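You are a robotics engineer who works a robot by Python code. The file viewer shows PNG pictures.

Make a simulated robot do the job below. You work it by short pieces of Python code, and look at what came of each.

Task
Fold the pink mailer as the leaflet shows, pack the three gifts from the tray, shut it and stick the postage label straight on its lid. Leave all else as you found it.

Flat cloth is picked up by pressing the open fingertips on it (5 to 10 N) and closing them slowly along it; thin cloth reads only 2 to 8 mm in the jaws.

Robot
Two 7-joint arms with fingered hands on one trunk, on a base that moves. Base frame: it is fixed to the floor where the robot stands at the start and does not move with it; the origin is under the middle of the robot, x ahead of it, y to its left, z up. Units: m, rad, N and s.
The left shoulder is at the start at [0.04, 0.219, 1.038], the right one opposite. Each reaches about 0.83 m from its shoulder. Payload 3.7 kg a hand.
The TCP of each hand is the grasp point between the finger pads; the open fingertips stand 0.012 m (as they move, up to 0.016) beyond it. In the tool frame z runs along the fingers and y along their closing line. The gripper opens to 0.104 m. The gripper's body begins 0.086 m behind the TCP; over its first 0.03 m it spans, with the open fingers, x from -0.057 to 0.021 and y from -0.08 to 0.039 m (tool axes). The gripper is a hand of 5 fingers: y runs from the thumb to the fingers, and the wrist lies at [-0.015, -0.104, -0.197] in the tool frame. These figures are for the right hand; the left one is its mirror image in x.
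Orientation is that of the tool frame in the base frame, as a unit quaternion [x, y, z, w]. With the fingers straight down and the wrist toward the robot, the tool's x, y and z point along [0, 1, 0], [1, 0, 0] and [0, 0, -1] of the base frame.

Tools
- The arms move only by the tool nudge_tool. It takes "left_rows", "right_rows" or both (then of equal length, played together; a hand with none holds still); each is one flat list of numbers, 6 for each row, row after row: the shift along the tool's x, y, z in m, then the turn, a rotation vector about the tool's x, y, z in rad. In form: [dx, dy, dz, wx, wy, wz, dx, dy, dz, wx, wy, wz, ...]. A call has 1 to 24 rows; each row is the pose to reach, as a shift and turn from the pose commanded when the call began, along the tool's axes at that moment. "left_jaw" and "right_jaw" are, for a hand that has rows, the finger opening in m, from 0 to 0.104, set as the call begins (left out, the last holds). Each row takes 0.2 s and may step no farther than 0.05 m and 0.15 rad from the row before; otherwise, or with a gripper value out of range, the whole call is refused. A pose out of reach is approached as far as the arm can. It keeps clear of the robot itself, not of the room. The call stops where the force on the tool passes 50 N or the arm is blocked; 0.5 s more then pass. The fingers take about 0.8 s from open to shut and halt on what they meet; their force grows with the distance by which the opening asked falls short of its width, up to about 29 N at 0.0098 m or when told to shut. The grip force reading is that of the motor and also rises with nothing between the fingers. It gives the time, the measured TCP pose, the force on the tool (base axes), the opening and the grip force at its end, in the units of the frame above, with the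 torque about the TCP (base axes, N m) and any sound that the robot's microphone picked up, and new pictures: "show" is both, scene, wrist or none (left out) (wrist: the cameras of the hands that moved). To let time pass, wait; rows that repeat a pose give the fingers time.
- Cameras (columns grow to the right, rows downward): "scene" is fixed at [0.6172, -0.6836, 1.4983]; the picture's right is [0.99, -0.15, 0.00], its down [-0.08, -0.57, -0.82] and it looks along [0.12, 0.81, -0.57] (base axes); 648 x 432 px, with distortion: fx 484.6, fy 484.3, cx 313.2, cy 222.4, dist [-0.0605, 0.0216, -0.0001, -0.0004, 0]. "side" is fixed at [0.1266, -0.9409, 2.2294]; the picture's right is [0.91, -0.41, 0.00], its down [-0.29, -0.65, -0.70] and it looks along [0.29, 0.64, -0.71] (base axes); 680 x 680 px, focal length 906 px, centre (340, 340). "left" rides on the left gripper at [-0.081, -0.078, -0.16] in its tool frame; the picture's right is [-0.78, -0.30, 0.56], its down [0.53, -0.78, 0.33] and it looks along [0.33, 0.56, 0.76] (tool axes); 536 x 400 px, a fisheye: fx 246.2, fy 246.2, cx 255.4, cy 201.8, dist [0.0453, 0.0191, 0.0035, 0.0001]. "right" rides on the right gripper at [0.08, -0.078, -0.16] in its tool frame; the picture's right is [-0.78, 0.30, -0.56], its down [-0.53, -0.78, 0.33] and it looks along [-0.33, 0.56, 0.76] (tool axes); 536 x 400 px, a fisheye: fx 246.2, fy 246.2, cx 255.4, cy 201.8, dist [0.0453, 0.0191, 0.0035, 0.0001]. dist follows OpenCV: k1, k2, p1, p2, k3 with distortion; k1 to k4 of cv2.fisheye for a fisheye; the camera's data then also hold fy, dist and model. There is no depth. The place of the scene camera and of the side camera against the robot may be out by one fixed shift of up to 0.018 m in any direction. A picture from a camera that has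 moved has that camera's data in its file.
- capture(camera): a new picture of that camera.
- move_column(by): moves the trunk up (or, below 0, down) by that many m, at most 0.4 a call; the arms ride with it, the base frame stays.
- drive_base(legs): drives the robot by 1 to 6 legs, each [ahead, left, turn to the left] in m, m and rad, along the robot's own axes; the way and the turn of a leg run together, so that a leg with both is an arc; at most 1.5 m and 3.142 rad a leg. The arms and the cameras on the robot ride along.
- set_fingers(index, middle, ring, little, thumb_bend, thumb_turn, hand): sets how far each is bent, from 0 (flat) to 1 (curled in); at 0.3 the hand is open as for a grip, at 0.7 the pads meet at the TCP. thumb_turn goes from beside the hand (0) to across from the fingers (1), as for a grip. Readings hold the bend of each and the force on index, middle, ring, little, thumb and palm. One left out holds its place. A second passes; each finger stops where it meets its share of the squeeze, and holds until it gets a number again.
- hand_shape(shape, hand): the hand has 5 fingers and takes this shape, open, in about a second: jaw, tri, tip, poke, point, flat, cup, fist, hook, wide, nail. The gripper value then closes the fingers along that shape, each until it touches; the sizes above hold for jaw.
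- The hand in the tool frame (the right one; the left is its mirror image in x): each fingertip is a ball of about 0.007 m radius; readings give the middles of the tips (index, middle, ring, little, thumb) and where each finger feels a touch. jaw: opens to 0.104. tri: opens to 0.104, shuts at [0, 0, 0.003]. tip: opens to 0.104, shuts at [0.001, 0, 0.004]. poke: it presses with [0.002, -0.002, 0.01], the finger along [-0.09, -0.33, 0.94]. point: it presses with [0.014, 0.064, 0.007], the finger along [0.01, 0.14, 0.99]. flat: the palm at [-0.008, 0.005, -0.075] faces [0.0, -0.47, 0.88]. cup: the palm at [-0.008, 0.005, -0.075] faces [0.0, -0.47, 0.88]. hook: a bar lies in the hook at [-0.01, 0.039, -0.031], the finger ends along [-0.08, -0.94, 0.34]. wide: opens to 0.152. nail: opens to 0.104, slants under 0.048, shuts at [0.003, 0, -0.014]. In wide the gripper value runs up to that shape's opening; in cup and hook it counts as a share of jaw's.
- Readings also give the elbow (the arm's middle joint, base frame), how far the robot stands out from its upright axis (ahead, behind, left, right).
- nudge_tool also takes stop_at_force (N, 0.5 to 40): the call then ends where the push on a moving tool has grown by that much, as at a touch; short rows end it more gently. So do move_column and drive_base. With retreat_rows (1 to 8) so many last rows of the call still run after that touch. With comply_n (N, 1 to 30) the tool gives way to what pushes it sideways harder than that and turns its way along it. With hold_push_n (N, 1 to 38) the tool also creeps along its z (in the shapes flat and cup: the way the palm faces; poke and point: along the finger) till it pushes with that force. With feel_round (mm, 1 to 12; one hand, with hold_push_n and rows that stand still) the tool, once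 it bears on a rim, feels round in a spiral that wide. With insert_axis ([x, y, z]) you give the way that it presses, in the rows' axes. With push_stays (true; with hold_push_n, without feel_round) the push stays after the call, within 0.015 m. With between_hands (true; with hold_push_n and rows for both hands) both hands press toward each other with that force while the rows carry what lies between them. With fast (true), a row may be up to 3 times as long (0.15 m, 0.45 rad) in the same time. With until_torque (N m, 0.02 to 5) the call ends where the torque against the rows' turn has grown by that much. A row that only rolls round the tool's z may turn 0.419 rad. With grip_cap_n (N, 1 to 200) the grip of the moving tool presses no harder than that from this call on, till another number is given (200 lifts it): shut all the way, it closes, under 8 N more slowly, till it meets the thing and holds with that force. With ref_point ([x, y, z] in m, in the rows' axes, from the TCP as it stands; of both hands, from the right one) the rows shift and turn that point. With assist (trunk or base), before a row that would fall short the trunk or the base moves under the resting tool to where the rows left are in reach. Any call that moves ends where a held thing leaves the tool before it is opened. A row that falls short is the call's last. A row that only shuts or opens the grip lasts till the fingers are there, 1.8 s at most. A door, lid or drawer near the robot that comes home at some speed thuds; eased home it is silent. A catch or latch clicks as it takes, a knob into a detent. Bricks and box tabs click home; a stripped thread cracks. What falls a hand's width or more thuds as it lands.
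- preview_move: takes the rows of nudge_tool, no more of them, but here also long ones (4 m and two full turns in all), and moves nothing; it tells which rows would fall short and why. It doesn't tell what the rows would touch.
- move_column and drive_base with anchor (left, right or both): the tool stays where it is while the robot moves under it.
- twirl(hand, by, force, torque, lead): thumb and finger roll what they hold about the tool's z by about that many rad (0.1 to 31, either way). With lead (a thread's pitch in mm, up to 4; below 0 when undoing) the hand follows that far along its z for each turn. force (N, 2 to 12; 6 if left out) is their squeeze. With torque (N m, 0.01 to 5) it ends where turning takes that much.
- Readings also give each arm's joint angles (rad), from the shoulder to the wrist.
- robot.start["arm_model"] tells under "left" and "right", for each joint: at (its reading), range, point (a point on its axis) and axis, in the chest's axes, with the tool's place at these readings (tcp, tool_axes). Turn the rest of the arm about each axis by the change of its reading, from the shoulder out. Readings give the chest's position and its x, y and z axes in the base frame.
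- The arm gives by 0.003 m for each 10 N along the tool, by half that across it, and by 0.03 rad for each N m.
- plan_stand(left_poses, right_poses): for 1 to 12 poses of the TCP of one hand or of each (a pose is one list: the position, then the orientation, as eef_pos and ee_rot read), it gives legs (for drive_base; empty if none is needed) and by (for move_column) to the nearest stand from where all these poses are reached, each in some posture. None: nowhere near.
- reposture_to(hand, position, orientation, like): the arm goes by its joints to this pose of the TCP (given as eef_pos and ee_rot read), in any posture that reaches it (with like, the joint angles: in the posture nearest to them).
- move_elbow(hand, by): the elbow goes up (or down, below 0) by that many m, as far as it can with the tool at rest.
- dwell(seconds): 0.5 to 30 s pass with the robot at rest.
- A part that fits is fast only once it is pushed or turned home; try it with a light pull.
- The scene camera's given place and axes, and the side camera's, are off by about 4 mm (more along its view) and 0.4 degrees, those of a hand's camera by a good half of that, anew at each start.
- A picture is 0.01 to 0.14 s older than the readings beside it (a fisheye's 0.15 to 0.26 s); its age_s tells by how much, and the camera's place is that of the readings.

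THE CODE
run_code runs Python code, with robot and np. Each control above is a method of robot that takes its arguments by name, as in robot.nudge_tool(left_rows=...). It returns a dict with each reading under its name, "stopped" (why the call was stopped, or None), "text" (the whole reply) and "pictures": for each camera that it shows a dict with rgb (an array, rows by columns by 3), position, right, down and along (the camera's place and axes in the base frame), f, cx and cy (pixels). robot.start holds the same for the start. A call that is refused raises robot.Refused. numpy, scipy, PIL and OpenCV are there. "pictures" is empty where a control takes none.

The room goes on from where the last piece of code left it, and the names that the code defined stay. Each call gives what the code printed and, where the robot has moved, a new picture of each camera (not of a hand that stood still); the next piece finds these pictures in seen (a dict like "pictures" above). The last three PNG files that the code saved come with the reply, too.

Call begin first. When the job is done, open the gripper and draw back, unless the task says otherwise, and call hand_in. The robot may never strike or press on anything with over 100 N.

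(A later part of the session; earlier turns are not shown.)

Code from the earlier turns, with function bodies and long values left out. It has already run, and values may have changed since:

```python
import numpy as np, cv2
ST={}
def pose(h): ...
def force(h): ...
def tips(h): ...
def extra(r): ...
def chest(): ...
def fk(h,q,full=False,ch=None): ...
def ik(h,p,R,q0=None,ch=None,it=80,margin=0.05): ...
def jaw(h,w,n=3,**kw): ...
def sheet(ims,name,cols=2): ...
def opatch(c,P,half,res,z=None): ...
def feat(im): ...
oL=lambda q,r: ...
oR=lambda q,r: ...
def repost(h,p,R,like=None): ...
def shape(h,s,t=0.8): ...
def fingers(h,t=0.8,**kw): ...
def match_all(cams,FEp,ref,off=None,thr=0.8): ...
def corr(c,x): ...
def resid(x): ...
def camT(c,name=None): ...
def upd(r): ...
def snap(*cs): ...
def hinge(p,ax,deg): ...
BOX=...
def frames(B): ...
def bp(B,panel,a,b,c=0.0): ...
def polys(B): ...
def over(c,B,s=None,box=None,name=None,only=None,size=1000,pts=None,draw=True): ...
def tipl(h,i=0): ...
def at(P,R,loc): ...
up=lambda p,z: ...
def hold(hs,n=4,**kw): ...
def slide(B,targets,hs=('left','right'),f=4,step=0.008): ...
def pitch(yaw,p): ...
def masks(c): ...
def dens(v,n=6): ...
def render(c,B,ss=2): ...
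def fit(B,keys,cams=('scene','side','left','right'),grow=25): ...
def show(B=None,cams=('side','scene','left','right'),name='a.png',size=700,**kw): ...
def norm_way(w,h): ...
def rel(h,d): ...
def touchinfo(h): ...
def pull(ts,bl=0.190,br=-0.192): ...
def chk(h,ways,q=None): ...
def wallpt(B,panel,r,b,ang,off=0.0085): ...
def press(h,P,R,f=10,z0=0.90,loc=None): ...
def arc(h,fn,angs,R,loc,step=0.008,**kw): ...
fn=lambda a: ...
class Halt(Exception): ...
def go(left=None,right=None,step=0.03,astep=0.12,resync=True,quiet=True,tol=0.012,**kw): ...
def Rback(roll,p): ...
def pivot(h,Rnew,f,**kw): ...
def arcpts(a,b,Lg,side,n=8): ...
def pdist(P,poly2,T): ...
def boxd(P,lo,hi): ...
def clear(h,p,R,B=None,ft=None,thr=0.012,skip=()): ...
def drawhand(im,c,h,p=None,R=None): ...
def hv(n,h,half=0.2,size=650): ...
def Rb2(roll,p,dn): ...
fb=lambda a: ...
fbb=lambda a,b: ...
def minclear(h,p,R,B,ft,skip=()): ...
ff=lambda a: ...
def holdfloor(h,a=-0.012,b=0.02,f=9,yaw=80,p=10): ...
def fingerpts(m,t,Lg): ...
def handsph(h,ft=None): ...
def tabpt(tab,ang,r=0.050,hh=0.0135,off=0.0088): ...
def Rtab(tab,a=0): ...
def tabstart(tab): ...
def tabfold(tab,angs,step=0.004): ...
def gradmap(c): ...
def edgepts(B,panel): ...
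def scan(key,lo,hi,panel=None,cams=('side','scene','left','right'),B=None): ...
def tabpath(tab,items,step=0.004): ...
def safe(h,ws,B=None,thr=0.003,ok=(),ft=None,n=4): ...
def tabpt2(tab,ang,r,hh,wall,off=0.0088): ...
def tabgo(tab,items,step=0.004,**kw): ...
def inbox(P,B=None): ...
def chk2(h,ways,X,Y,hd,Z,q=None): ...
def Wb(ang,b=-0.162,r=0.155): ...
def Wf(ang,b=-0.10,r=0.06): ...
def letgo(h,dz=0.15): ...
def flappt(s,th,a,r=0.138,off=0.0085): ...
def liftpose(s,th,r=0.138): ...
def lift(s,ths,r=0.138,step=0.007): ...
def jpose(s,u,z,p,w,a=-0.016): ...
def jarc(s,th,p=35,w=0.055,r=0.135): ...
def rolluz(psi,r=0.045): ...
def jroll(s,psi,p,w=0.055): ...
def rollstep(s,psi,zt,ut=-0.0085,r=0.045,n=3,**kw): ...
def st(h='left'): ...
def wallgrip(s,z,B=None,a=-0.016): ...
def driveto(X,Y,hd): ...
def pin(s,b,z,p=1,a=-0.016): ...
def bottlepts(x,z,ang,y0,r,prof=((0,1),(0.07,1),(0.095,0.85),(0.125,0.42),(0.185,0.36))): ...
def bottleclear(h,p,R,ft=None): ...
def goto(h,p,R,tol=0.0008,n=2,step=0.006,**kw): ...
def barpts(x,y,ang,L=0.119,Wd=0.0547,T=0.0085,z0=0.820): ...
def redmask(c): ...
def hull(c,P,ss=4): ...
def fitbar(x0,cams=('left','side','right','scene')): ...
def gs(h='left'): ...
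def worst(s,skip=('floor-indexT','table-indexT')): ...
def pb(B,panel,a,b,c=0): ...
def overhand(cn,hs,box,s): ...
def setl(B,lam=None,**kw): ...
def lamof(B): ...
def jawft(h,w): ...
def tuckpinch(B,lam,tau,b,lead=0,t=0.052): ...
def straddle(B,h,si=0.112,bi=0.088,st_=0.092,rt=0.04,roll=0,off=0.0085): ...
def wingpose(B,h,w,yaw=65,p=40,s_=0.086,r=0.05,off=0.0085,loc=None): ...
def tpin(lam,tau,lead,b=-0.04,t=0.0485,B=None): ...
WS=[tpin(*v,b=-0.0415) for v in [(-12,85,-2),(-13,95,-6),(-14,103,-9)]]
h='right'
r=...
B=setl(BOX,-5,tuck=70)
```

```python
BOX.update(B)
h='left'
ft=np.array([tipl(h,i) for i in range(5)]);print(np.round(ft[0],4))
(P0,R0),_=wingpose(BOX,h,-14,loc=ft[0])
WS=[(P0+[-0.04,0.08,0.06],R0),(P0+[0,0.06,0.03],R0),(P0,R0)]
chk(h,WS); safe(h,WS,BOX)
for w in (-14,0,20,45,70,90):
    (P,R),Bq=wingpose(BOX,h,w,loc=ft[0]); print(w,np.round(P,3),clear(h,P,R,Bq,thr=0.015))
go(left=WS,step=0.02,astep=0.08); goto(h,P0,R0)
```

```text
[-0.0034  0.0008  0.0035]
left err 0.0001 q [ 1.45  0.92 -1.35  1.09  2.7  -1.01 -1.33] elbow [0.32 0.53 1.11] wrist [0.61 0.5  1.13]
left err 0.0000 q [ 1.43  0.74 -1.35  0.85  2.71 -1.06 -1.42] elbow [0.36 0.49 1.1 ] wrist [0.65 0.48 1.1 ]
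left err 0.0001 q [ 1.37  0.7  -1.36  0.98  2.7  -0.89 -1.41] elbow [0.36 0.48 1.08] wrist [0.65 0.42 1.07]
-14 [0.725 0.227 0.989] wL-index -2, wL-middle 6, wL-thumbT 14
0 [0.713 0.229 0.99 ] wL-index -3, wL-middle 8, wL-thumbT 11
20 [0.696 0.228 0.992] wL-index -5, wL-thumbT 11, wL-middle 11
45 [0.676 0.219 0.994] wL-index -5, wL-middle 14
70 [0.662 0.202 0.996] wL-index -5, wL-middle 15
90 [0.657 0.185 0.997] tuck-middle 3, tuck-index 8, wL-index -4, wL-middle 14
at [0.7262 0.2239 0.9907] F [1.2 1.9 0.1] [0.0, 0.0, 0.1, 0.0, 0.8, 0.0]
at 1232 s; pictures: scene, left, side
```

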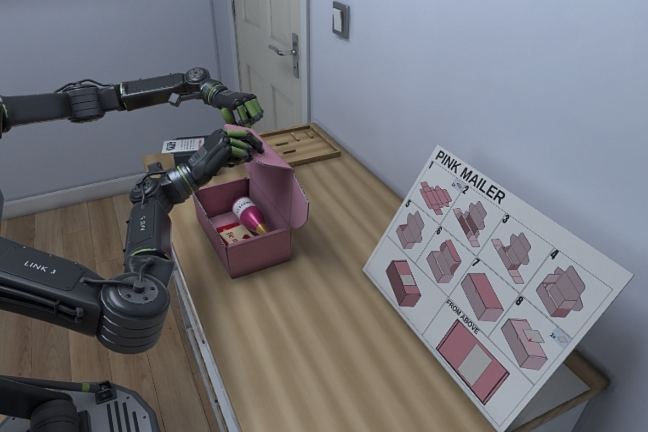

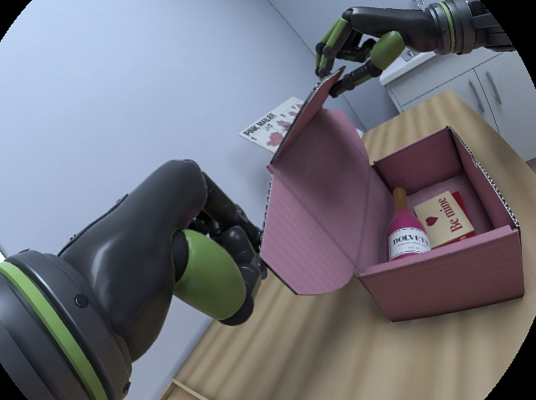

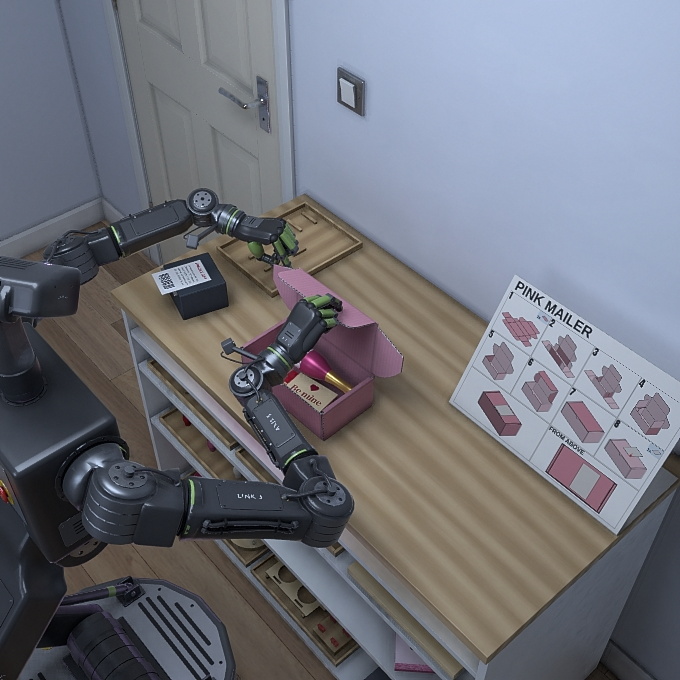

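```python
h='left'
def wp(w,yaw,p,r=0.06,s_=0.083,B=None,h='left'): return wingpose(B or BOX,h,w,yaw=yaw,p=p,s_=s_,r=r,loc=tipl(h,0))[0]
WS=[wp(-10,72,45)]
chk(h,WS)
go(left=WS,step=0.005,astep=0.04); st(h)
WS=[wp(w,72,45) for w in (0,15,30,45)]
go(left=WS,step=0.004,stop_at_force=5); st(h); st('right'); print(ST.get('left_touch'))
snap('scene','side','left','right')
B=setl(BOX,wL=45)
fit(B,['x','y','yaw','lid','wL'],cams=('scene','left','right','side'),grow=12); print(lamof(B))
show(B)
```

```text
left err 0.0001 q [ 1.24  0.57 -0.98  0.74  2.49 -1.2  -1.46] elbow [0.38 0.45 1.05] wrist [0.67 0.45 1.05]
open 0.0 g 0.0 F [0.7 0.6 0.3] [0.0, 0.1, 0.0, 0.1, 0.0, 0.0] mid [0.1006 0.2106 0.1932] thumb [0.0875 0.2021 0.1901] []
open 0.0 g 0.1 F [0.4 1.7 0.2] [1.9, 0.0, 0.0, 0.0, 0.1, 0.1] mid [0.049  0.201  0.2029] thumb [0.036  0.1925 0.1996] []
open 0.0 g 14.8 F [-1.1 -1.2  1.7] [7.4, 7.0, 0.1, 0.1, 13.3, 0.0] mid [ 0.0431 -0.0512  0.2375] thumb [ 0.0385 -0.0425  0.2252] []
[[-0.0093, 0.0082, -0.0134], None, None, None, None]
{'x': 0.6267, 'y': 0.0564, 'yaw': 5.8287, 'lid': -5.2853, 'wL': 44.0334} 9322 -> 6760
-7.8563195683726965
at 1236 s; pictures: scene, left, side, a.png
```

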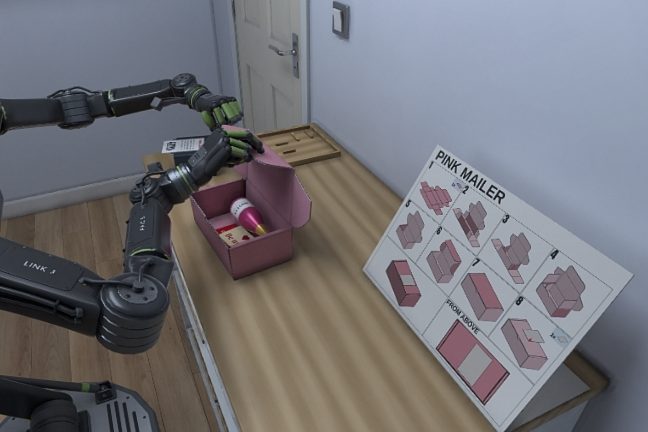

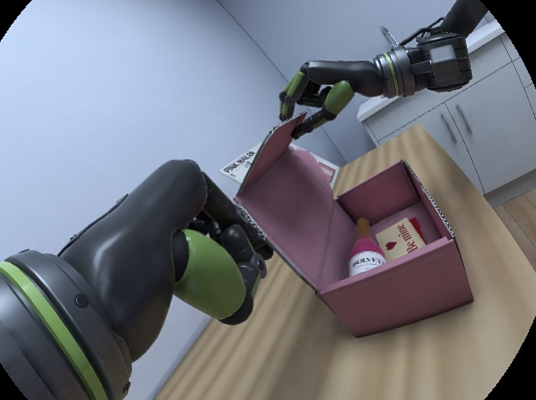

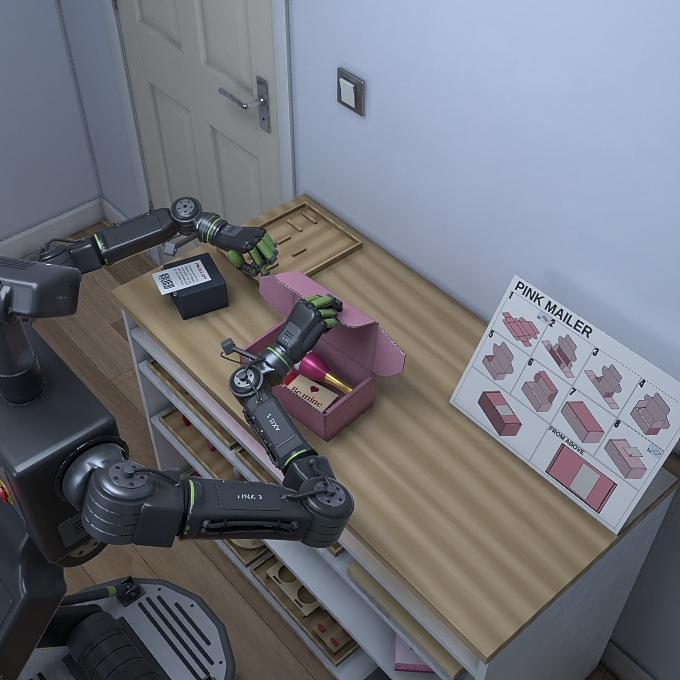

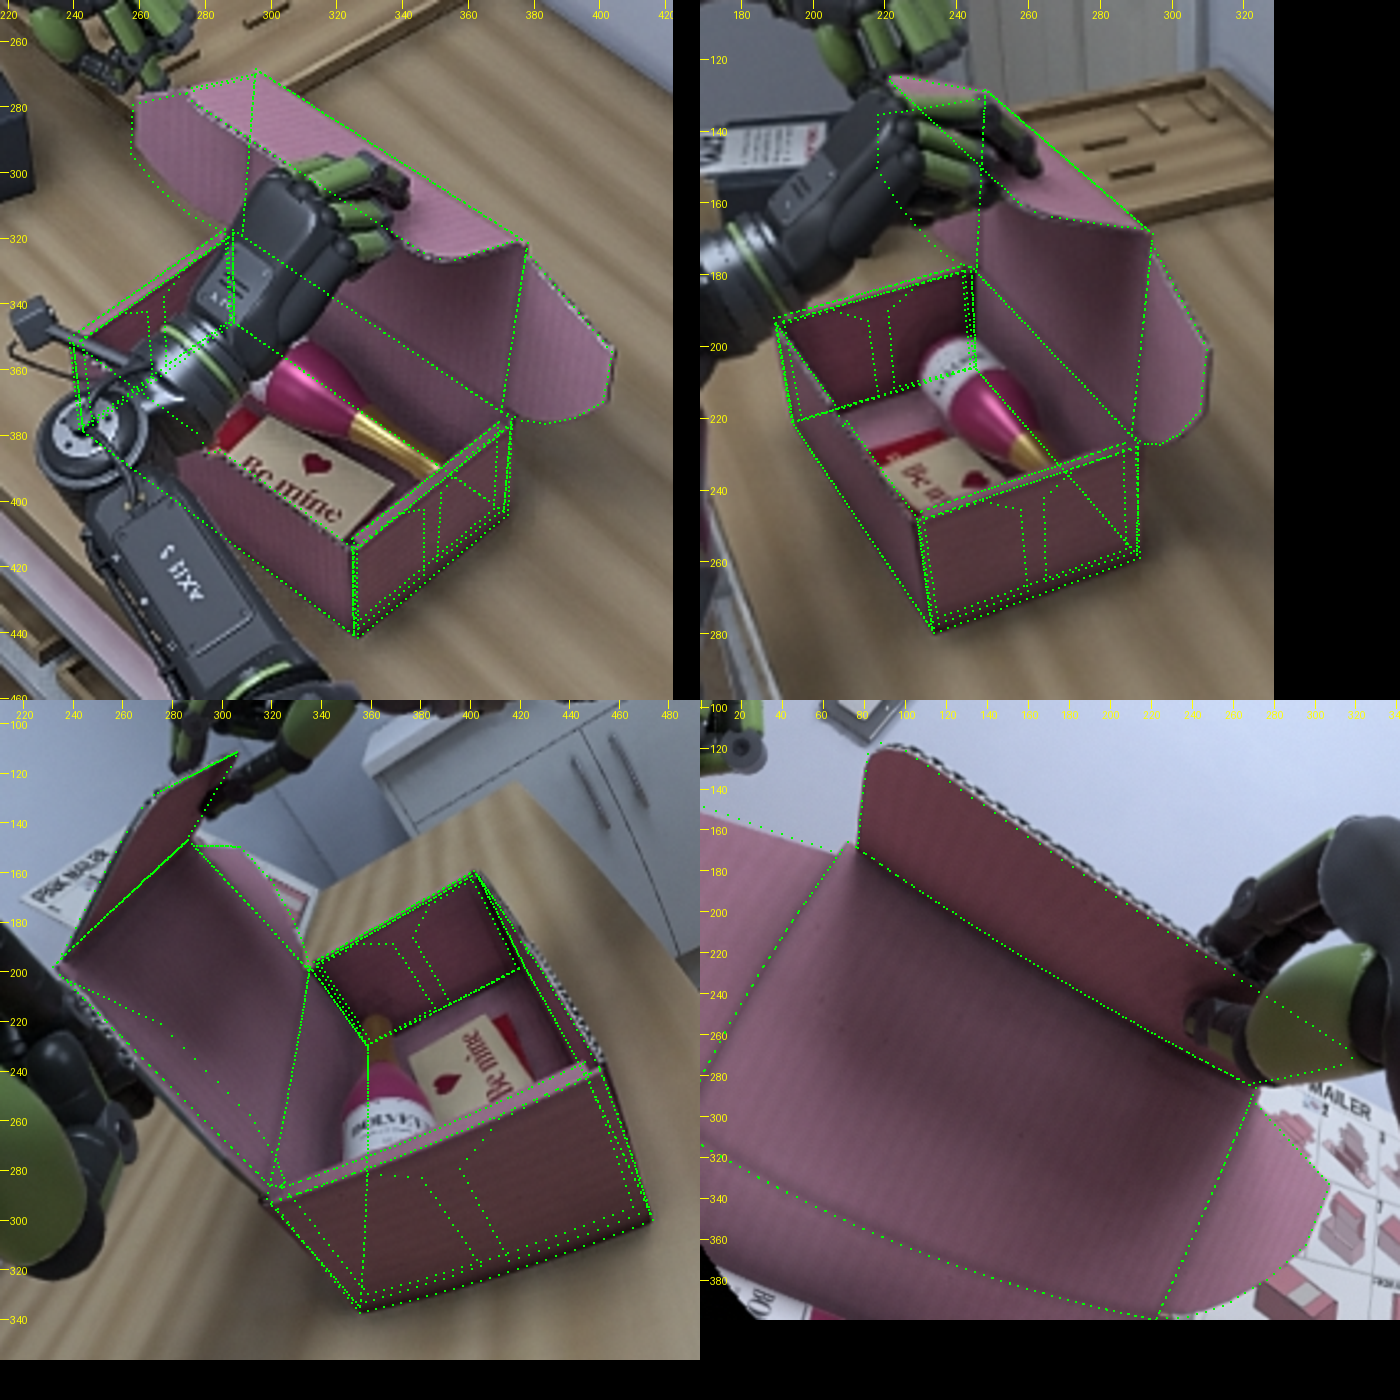

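```python
BOX.update(B)
h='left'
WS=[wp(50,70,52,r=0.055,s_=0.08),wp(62,66,56,r=0.055,s_=0.08),wp(74,64,58,r=0.055,s_=0.08),wp(85,62,58,r=0.055,s_=0.08)]
chk(h,WS)
for w,a in zip(WS,(50,62,74,85)): print(clear(h,w[0],w[1],setl(BOX,wL=a),thr=0.015))
go(left=WS,step=0.004,astep=0.04,stop_at_force=5); st(h); st('right'); print(ST.get('left_touch'))
snap('scene','side','left','right')
B=setl(BOX,wL=83)
fit(B,['x','y','yaw','lid','wL'],cams=('scene','left','right','side'),grow=12); print(lamof(B))
show(B)
```

```text
left err 0.0001 q [ 0.97  0.78 -0.85  1.29  2.55 -0.91 -1.41] elbow [0.31 0.5  1.  ] wrist [0.6  0.43 1.03]
left err 0.0001 q [ 0.87  0.81 -0.8   1.41  2.59 -0.77 -1.45] elbow [0.3  0.51 0.99] wrist [0.57 0.42 1.02]
left err 0.0001 q [ 0.81  0.81 -0.77  1.48  2.61 -0.69 -1.47] elbow [0.29 0.51 0.98] wrist [0.56 0.4  1.01]
left err 0.0001 q [ 0.8   0.81 -0.78  1.55  2.59 -0.6  -1.46] elbow [0.29 0.51 0.98] wrist [0.55 0.39 1.01]
wL-index -4, wL-middle 14
wL-index -2
wL-index -1
wL-index -0
open 0.0 g 0.1 F [-0.4  2.  -0.2] [1.6, 0.1, 0.1, 0.0, 0.0, 0.0] mid [0.0242 0.1697 0.1956] thumb [0.0125 0.1591 0.1936] []
open 0.0 g 14.8 F [-0.6 -1.4  1.1] [7.3, 6.8, 0.1, 0.0, 12.8, 0.0] mid [ 0.0453 -0.0514  0.2373] thumb [ 0.041  -0.0424  0.225 ] []
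[[-0.0055, 0.0048, 0.0109], None, None, None, None]
{'x': 0.6267, 'y': 0.0548, 'yaw': 6.4571, 'lid': -5.0661, 'wL': 86.9018} 7133 -> 6614
-7.637069145223927
at 1239 s; pictures: scene, left, side, a.png
```

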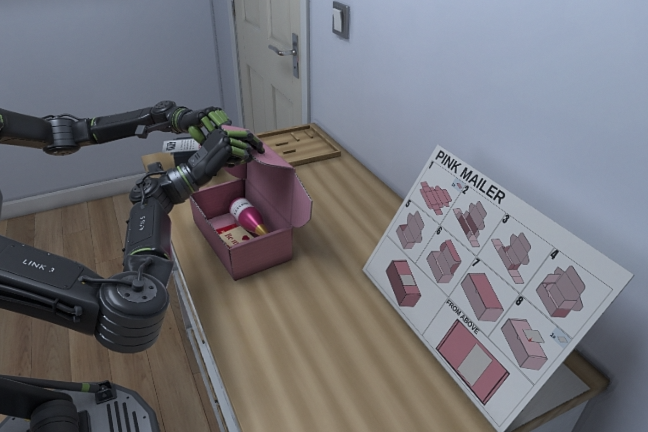

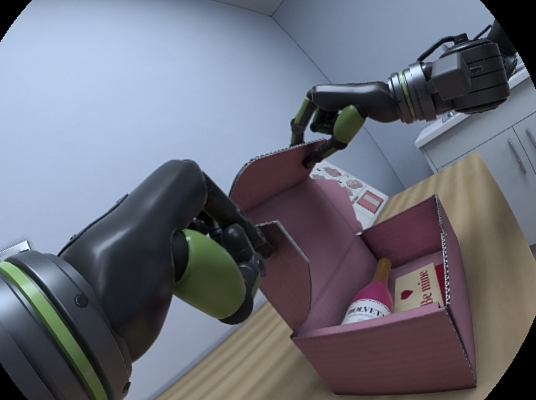

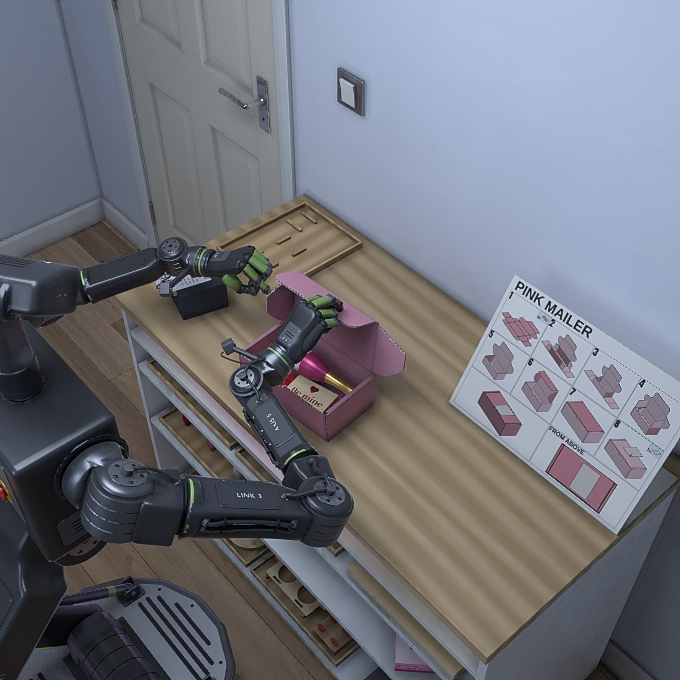

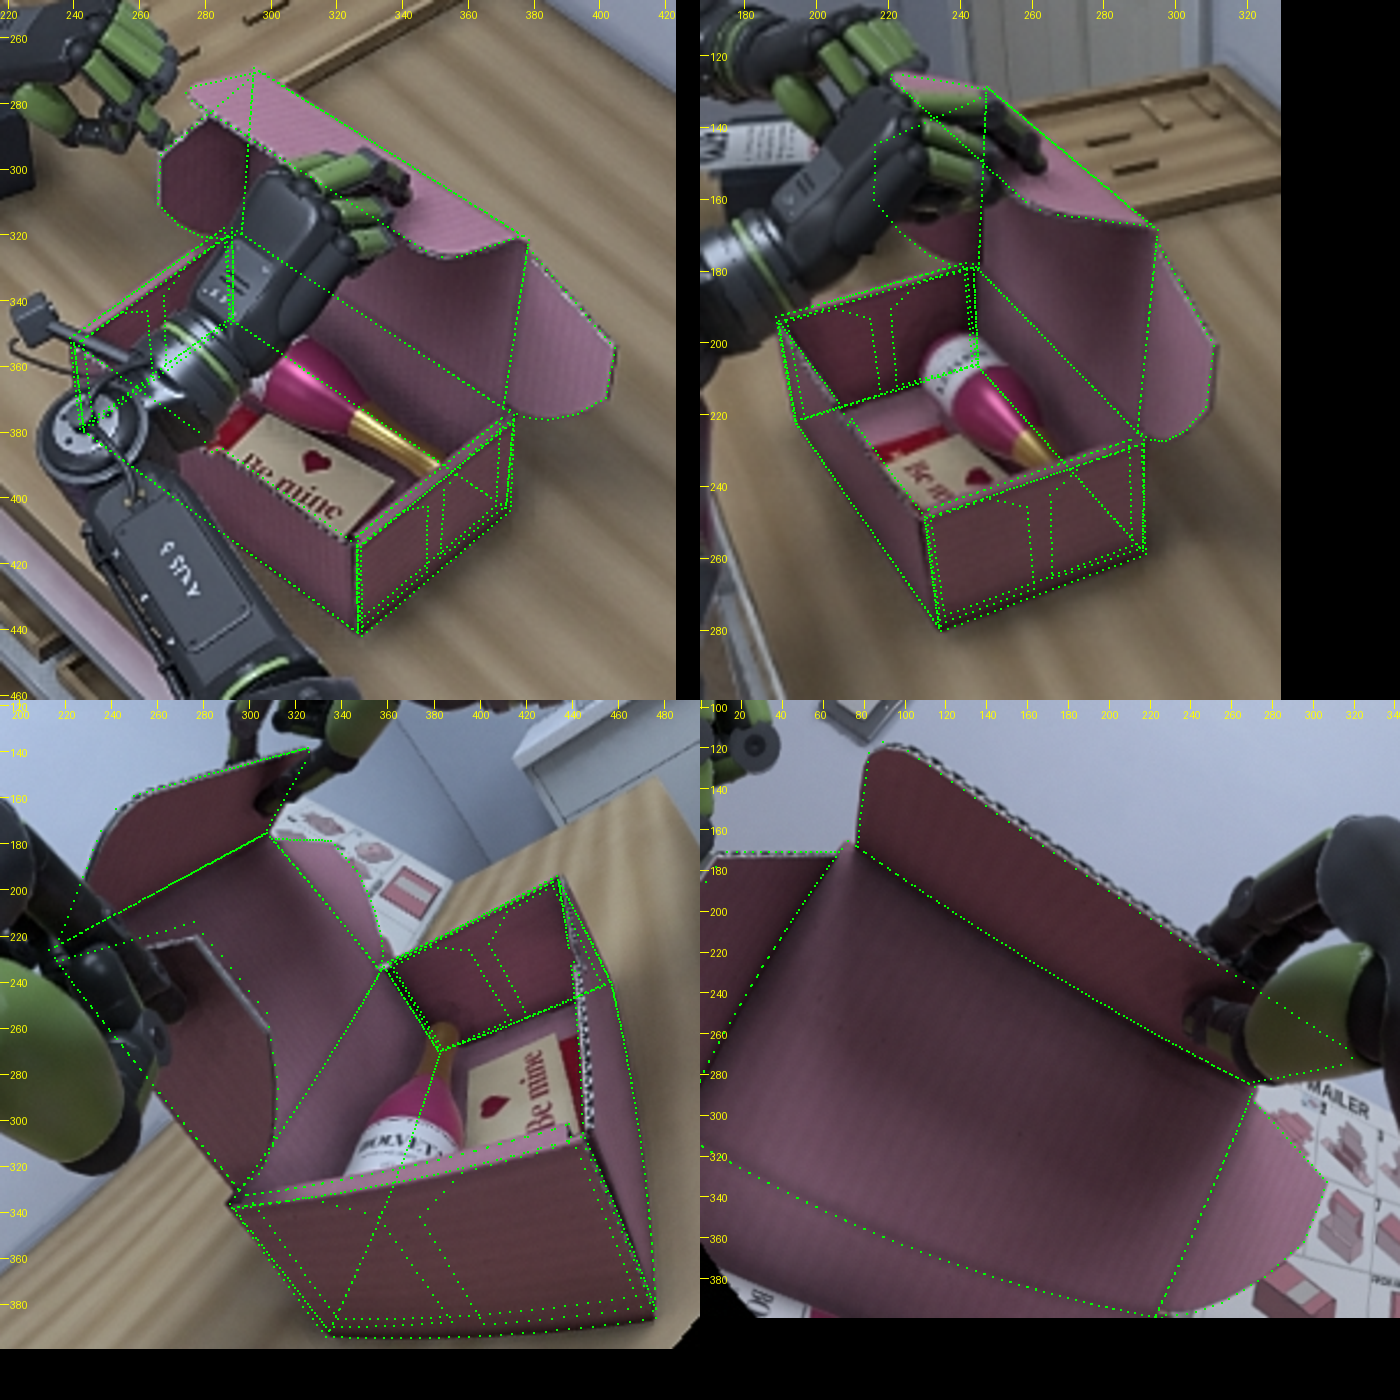

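```python
BOX.update(B)
h='left'
go(left=[wp(90.5,62,58,r=0.055,s_=0.08)],step=0.002); st(h)
snap('scene','side','left','right')
B=setl(BOX,wL=90)
fit(B,['y','yaw','wL'],cams=('scene','left','right','side'),grow=8)
WS=[wp(75,62,58,r=0.055,s_=0.08),wp(55,62,58,r=0.058,s_=0.08)]
go(left=WS,step=0.005)
p,R=pose(h)
go(left=[(p+[-0.02,0.05,0.02],R),(np.array([0.56,0.30,1.08]),pitch(-40,40))],step=0.02,astep=0.08)
snap('scene','side','left','right')
B=setl(BOX,wL=62)
fit(B,['x','y','yaw','lid','wL'],cams=('scene','left','right','side'),grow=10); print(lamof(B))
show(B)
```

```text
open 0.0 g 0.1 F [-0.6  1.   0.3] [1.4, 0.0, 0.0, 0.0, 0.1, 0.0] mid [0.0218 0.1658 0.1943] thumb [0.01   0.1554 0.1923] []
{'y': 0.0562, 'yaw': 6.1162, 'wL': 95.2323} 7473 -> 6866
{'x': 0.6268, 'y': 0.055, 'yaw': 6.403, 'lid': -4.6885, 'wL': 68.0884} 6122 -> 6032
-7.25947674903588
at 1245 s; pictures: scene, left, side, a.png
```

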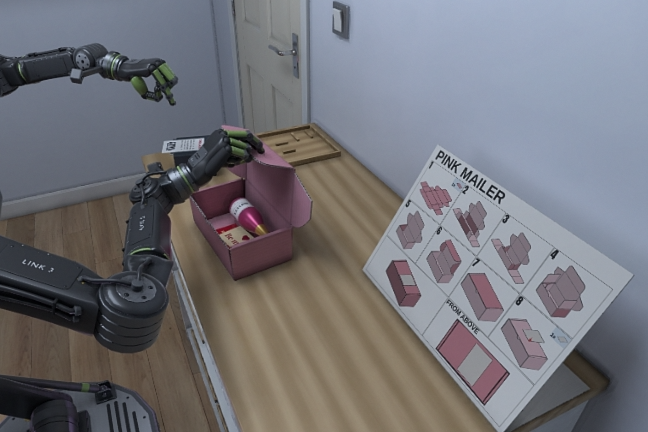

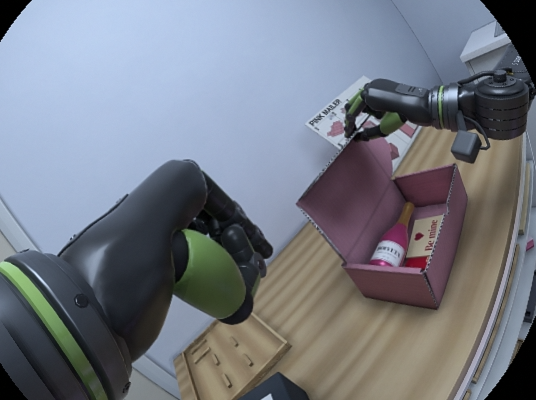

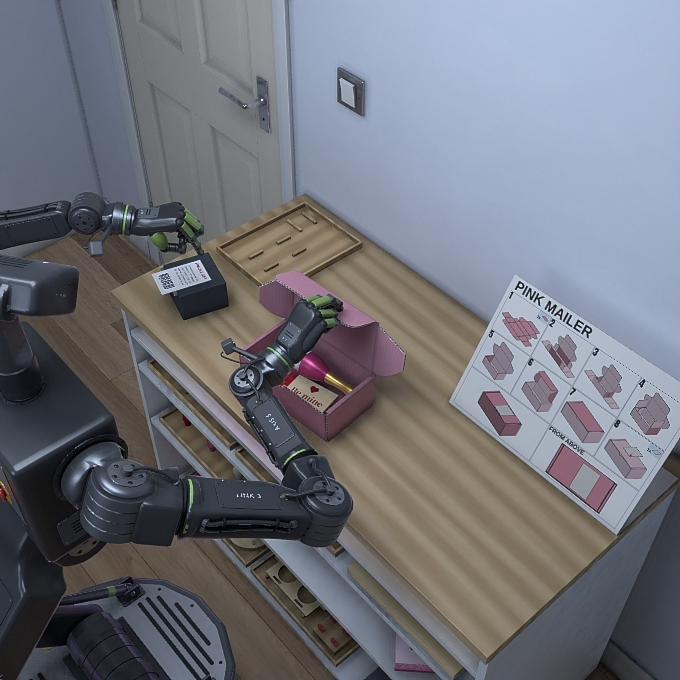

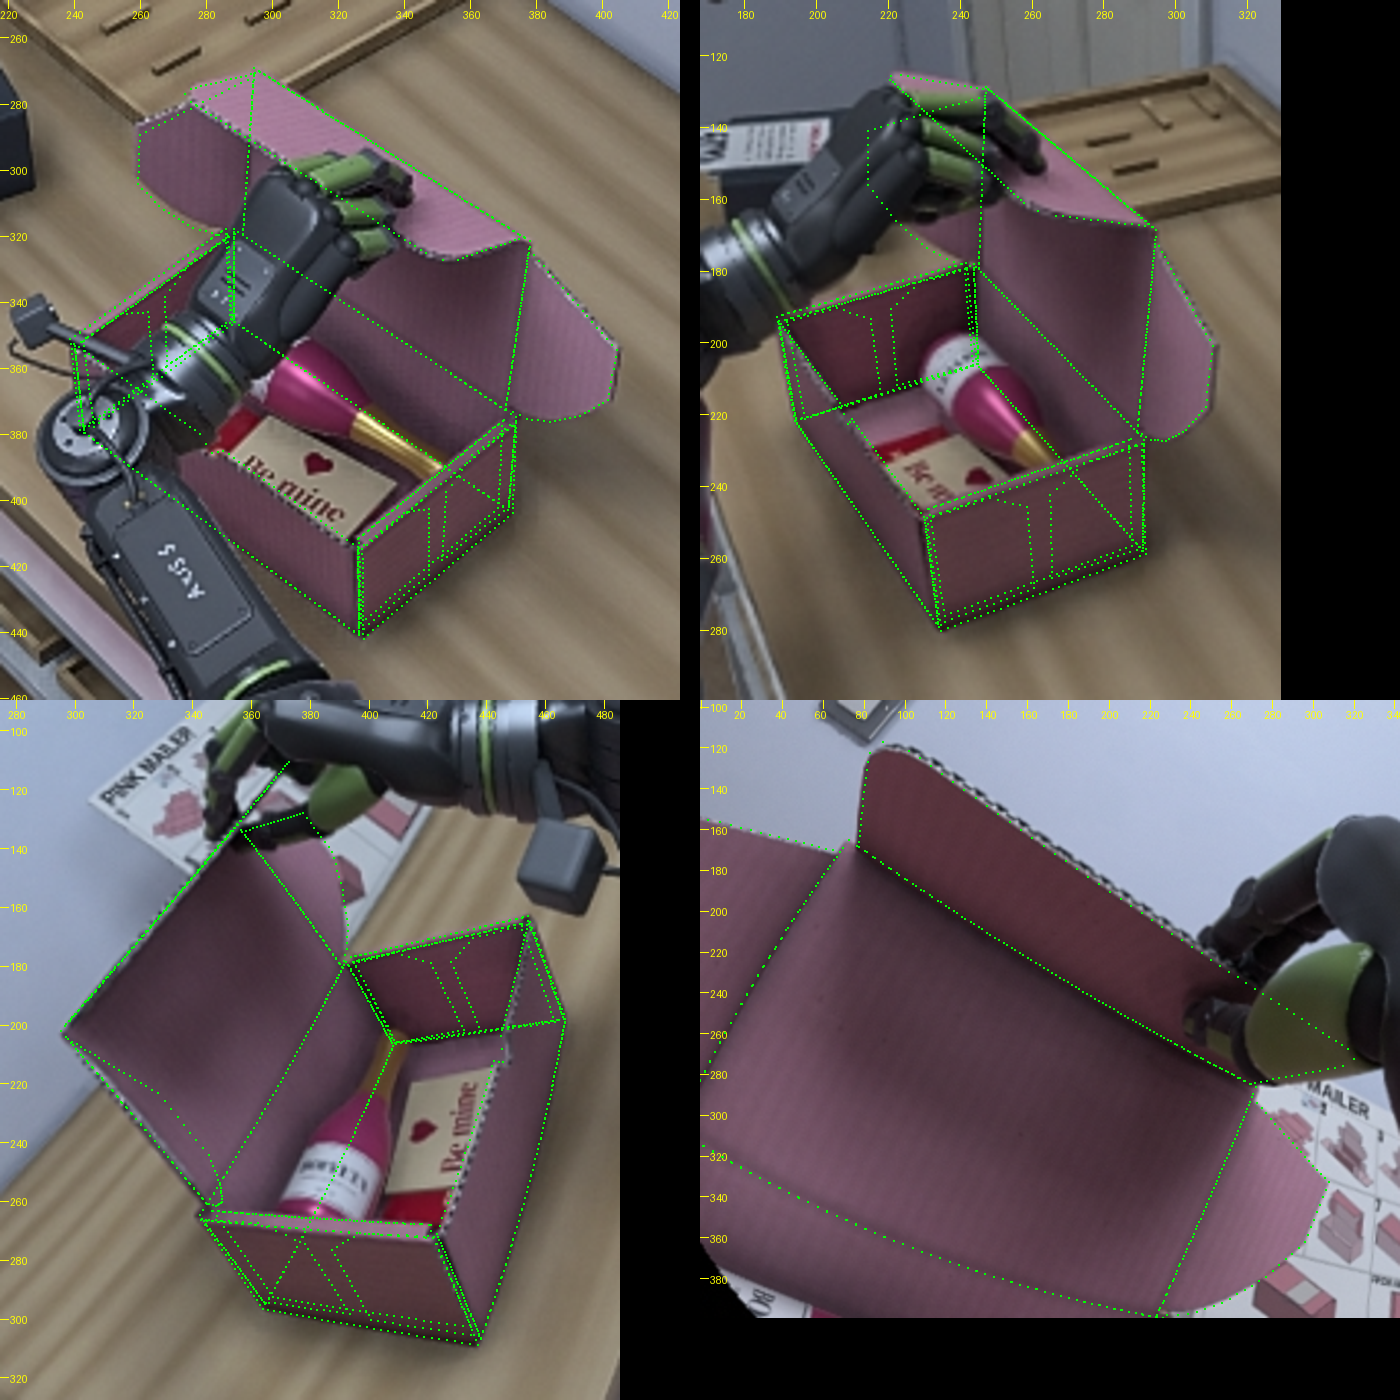

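```python
BOX.update(B)
h='right'
jaw(h,0.03,n=3,grip_cap_n=200); st(h)
p,R=pose(h)
WR=[(p+R.apply([0,0,-0.06]),R),(np.array([0.59,-0.08,1.09]),pitch(20,55)),(np.array([0.60,-0.20,1.08]),pitch(50,42))]
chk(h,WR); safe(h,WR[1:],BOX)
go(right=WR[:1],step=0.012)
go(right=WR[1:],step=0.025,astep=0.08)
shape('right','poke',0); shape('left','tri')
jaw('left',0.035,grip_cap_n=200)
snap('scene','side','left','right')
B=dict(BOX)
fit(B,['x','y','yaw','lid','tuck','wL','wR'],grow=10); print(lamof(B))
show(B)
```

```text
open 0.0304 g 0.1 F [-1.   0.3 -0.2] [0.1, 0.1, 0.0, 0.0, 0.0, 0.0] mid [ 0.05   -0.0513  0.2493] thumb [ 0.0355 -0.0424  0.2068] []
right err 0.0001 q [ 1.11  0.57 -1.45  2.15 -0.72 -1.46  1.51] elbow [ 0.37 -0.3   1.01] wrist [ 0.4  -0.01  1.03]
right err 0.0002 q [ 1.3   1.16 -1.33  2.36 -0.06 -0.84  1.5 ] elbow [ 0.26 -0.43  1.1 ] wrist [ 0.39 -0.17  1.12]
right err 0.0001 q [ 2.08  1.36 -2.08  1.75 -0.25  0.53  1.86] elbow [ 0.2  -0.46  1.16] wrist [ 0.48 -0.37  1.16]
{'x': 0.6268, 'y': 0.0546, 'yaw': 6.1997, 'lid': -4.6298, 'tuck': 69.4856, 'wL': 72.0661, 'wR': 2.6448} 5805 -> 4839
-7.200797993132262
at 1260 s; pictures: scene, right, left, side, a.png
```

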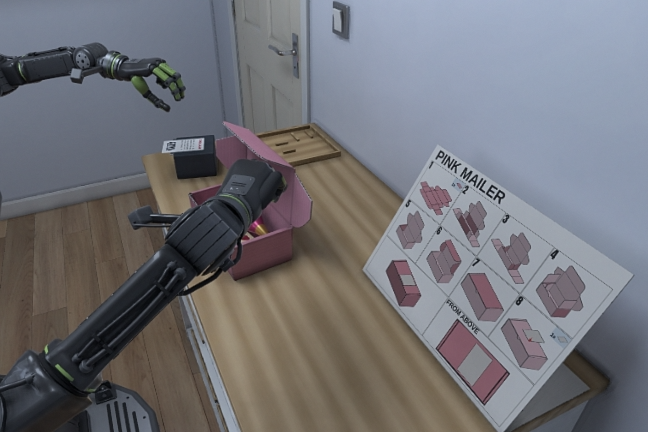

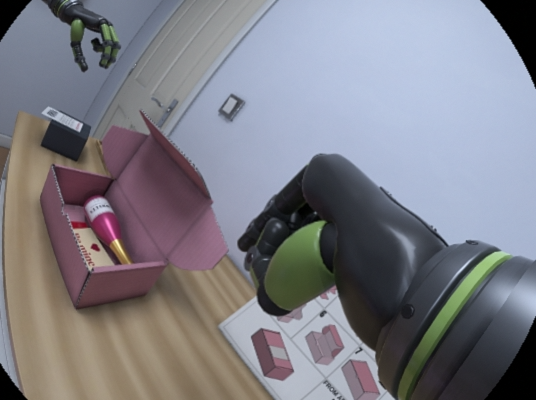

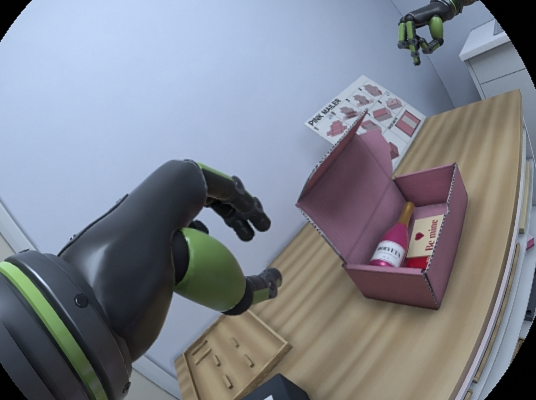

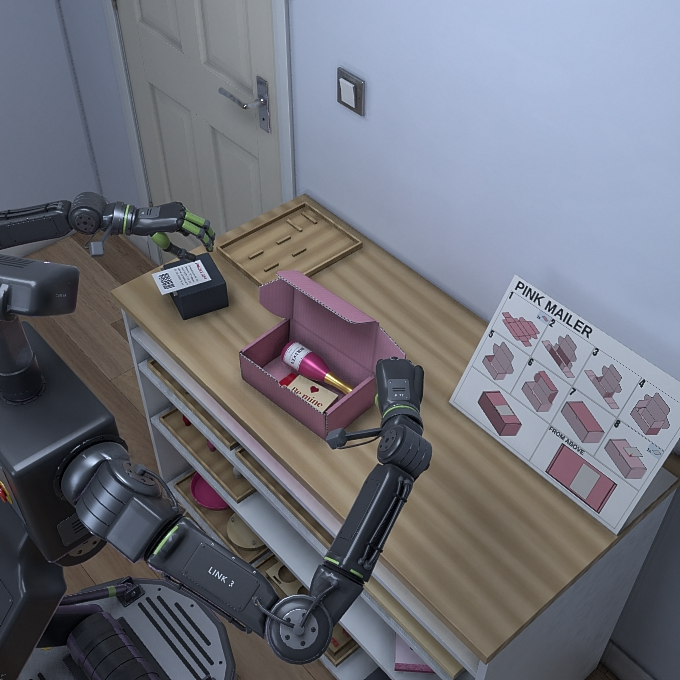

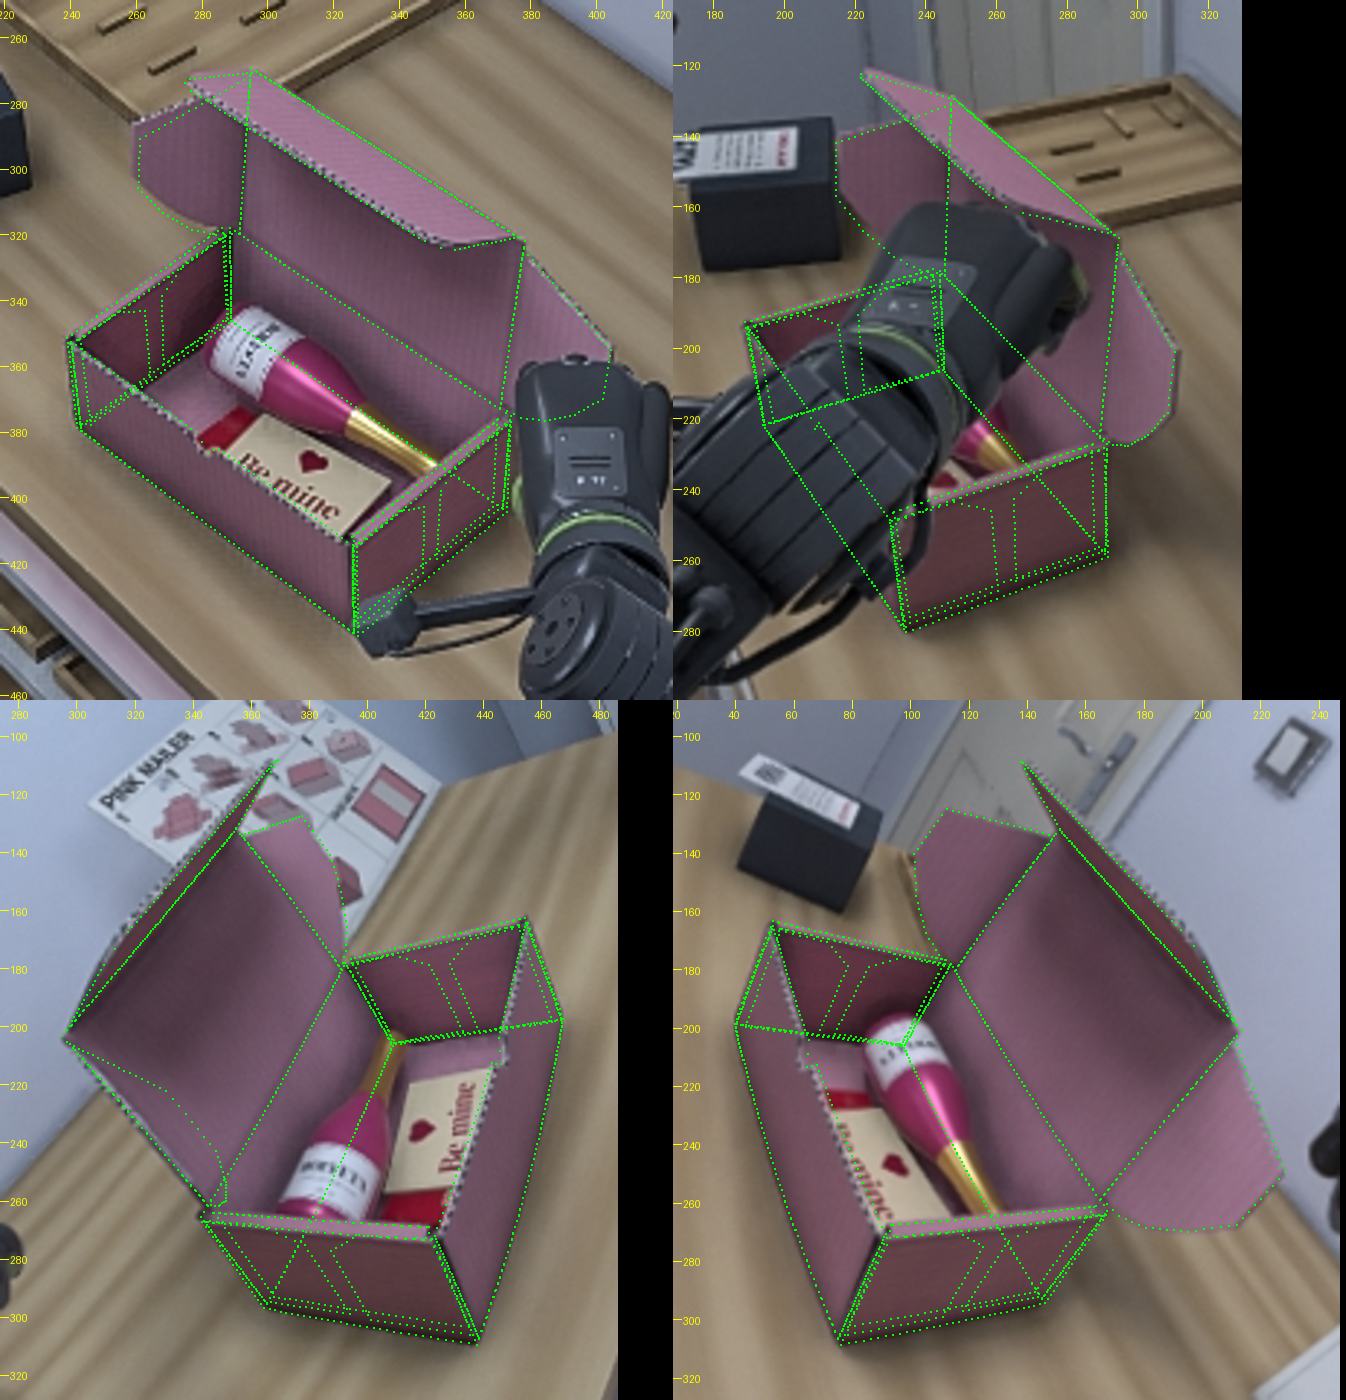

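```python
BOX.update(B)
print(scan('wL',50,80,cams=('side','scene','left')))
h='left'
P,R=tpin(lamof(BOX),BOX['tuck'],0,b=0.035)
WL=[(np.array([0.56,0.20,1.10]),pitch(-15,52)),(P+R.apply([0,0,-0.075]),R),(P+R.apply([0,0,-0.04]),R)]
chk(h,WL+[(P,R)]); safe(h,WL,BOX)
go(left=WL,step=0.02,astep=0.08); goto(h,*WL[-1])
go(left=[(P,R)],step=0.005,stop_at_force=2.5); goto(h,P,R)
jaw(h,0.0,n=5,grip_cap_n=15); st(h)
h='right'
WS=[wp(-14,70,45,h=h)]
P0,R0=WS[0]
WS=[(P0+[-0.03,-0.07,0.05],R0),(P0+[0,-0.05,0.02],R0),(P0,R0)]
chk(h,WS); safe(h,WS,BOX)
go(right=WS,step=0.015,astep=0.08); st(h)
```

```text
wL 58.0 {'side': (60.0, 0.83), 'scene': (69.0, 0.38), 'left': (56.0, 1.03)}
None
left err 0.0024 q [ 0.91  0.91 -0.79  2.46  0.14 -1.17  1.08] elbow [0.28 0.53 1.02] wrist [0.35 0.27 1.14]
left err 0.0000 q [ 0.98  0.23 -1.17  2.11 -0.65 -1.66  1.07] elbow [0.38 0.34 0.97] wrist [0.37 0.08 1.09]
left err 0.0001 q [ 0.97  0.25 -1.16  2.01 -0.64 -1.56  1.15] elbow [0.37 0.35 0.96] wrist [0.41 0.08 1.08]
left err 0.0001 q [ 0.97  0.27 -1.16  1.88 -0.64 -1.45  1.23] elbow [0.37 0.35 0.96] wrist [0.44 0.08 1.06]
at [0.6298 0.0903 1.0762] F [-0.3 -0.2  0.4] [0.0, 0.0, 0.0, 0.0, 0.1, 0.1]
at [0.6644 0.0923 1.0566] F [ 0.1  1.  -0.6] [0.0, 0.1, 0.0, 0.0, 0.0, 0.0]
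open 0.0012 g 15.4 F [-1.1  0.3  1.4] [7.4, 5.4, 0.0, 0.0, 12.7, 0.0] mid [0.0471 0.0429 0.2401] thumb [0.0402 0.0335 0.229 ] []
right err 0.0001 q [ 1.22  0.58 -0.53  0.67  2.11 -1.42 -1.33] elbow [ 0.38 -0.32  1.05] wrist [ 0.66 -0.38  1.1 ]
right err 0.0007 q [ 1.41  0.38 -0.57  0.13  2.06 -1.52 -1.61] elbow [ 0.41 -0.26  1.1 ] wrist [ 0.69 -0.36  1.07]
right err 0.0001 q [ 1.21  0.41 -0.56  0.52  2.07 -1.33 -1.46] elbow [ 0.4  -0.27  1.04] wrist [ 0.69 -0.31  1.05]
Traceback (most recent call last):
  File "code217", line 14, in <module>
    chk(h,WS); safe(h,WS,BOX)
               ~~~~^^^^^^^^^^
  File "code77", line 11, in safe
    if bad: raise Halt(str(bad))
            ^^^^^^^^^^^^^^^^^^^^
Halt: ['right hand would fall short: row 2 (row 2: the arm is stretched; short by 0.004 m and 0.0 rad; another posture of the arm reaches the last pose; with assist the robot looks for a place from which the rows are in reach)\nright fingertips at the last pose, as now bent (base frame): [[0.747, 0.115, 0.98']
at 1271 s; pictures: scene, left, side
```

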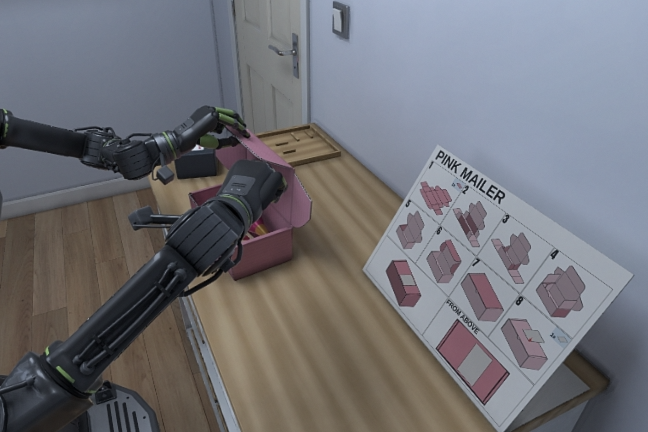

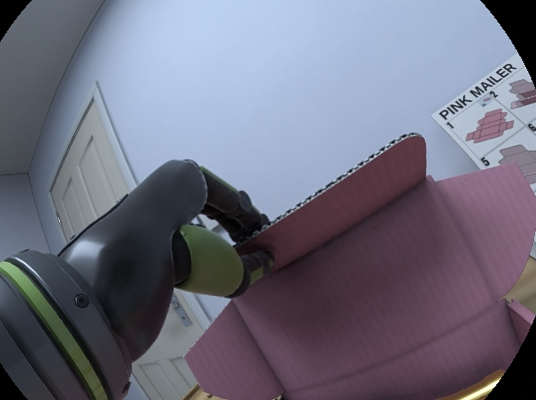

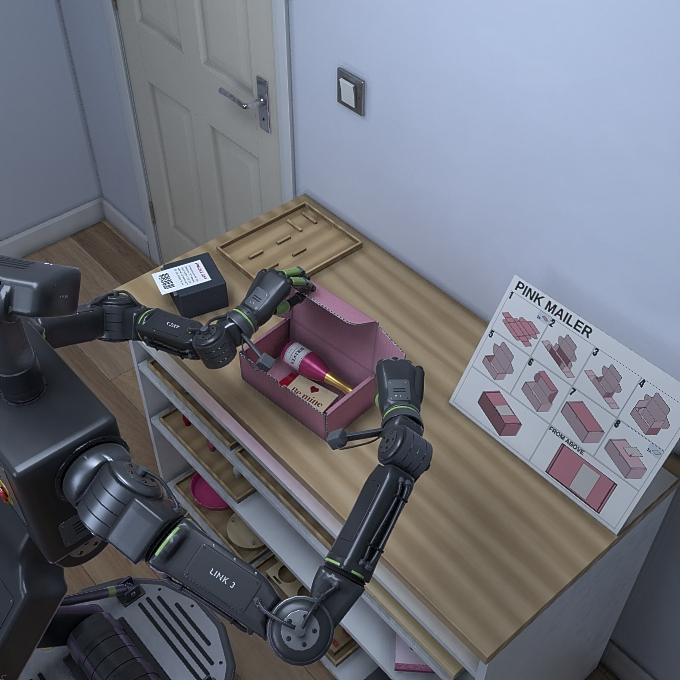

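```python
BOX['wL']=58
h='right'
P0,R0=wp(-14,58,36,r=0.061,h=h)
WS=[(P0+[-0.05,-0.055,0.06],R0),(P0+[-0.003,-0.02,0.04],R0),(P0,R0)]
chk(h,WS); safe(h,WS[:2],BOX)
for w in (-14,0,20,45): 
    P,R=wp(w,58,36,r=0.061,h=h); print(w,clear(h,P,R,setl(BOX,wR=max(w,3)),thr=0.02))
go(right=WS[:2],step=0.015,astep=0.08); st(h)
go(right=WS[2:],step=0.005,stop_at_force=2.5); st(h); print(inbox(tips(h)[0]))
```

```text
right err 0.0001 q [ 1.09  0.77 -0.6   1.23  1.93 -1.09 -0.89] elbow [ 0.33 -0.37  1.04] wrist [ 0.61 -0.34  1.14]
right err 0.0001 q [ 1.17  0.6  -0.65  0.99  1.89 -1.08 -0.99] elbow [ 0.37 -0.32  1.04] wrist [ 0.65 -0.3   1.12]
right err 0.0002 q [ 1.1   0.56 -0.65  0.99  1.88 -1.02 -1.04] elbow [ 0.37 -0.31  1.02] wrist [ 0.66 -0.28  1.08]
-14 wR-thumb 4, wR-index 15, wR-middle 16
0 wR-index 1, wR-middle 8, wR-thumbT 12
20 wR-index -3, wR-middle 8, wR-thumbT 14
45 wR-index -5, wR-middle 11, wR-thumbT 16
open 0.0 g 0.0 F [-0.6  0.3  0.2] [0.1, 0.1, 0.0, 0.0, 0.0, 0.1] mid [ 0.0863 -0.2223  0.2362] thumb [ 0.0778 -0.2093  0.2318] []
open 0.0 g 0.0 F [-0.6  0.2  0.4] [0.0, 0.0, 0.2, 0.0, 0.0, 0.1] mid [ 0.093  -0.2026  0.2009] thumb [ 0.0845 -0.1896  0.1965] []
[ 0.105  -0.1697  0.1634]
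at 1277 s; pictures: scene, right, side
```

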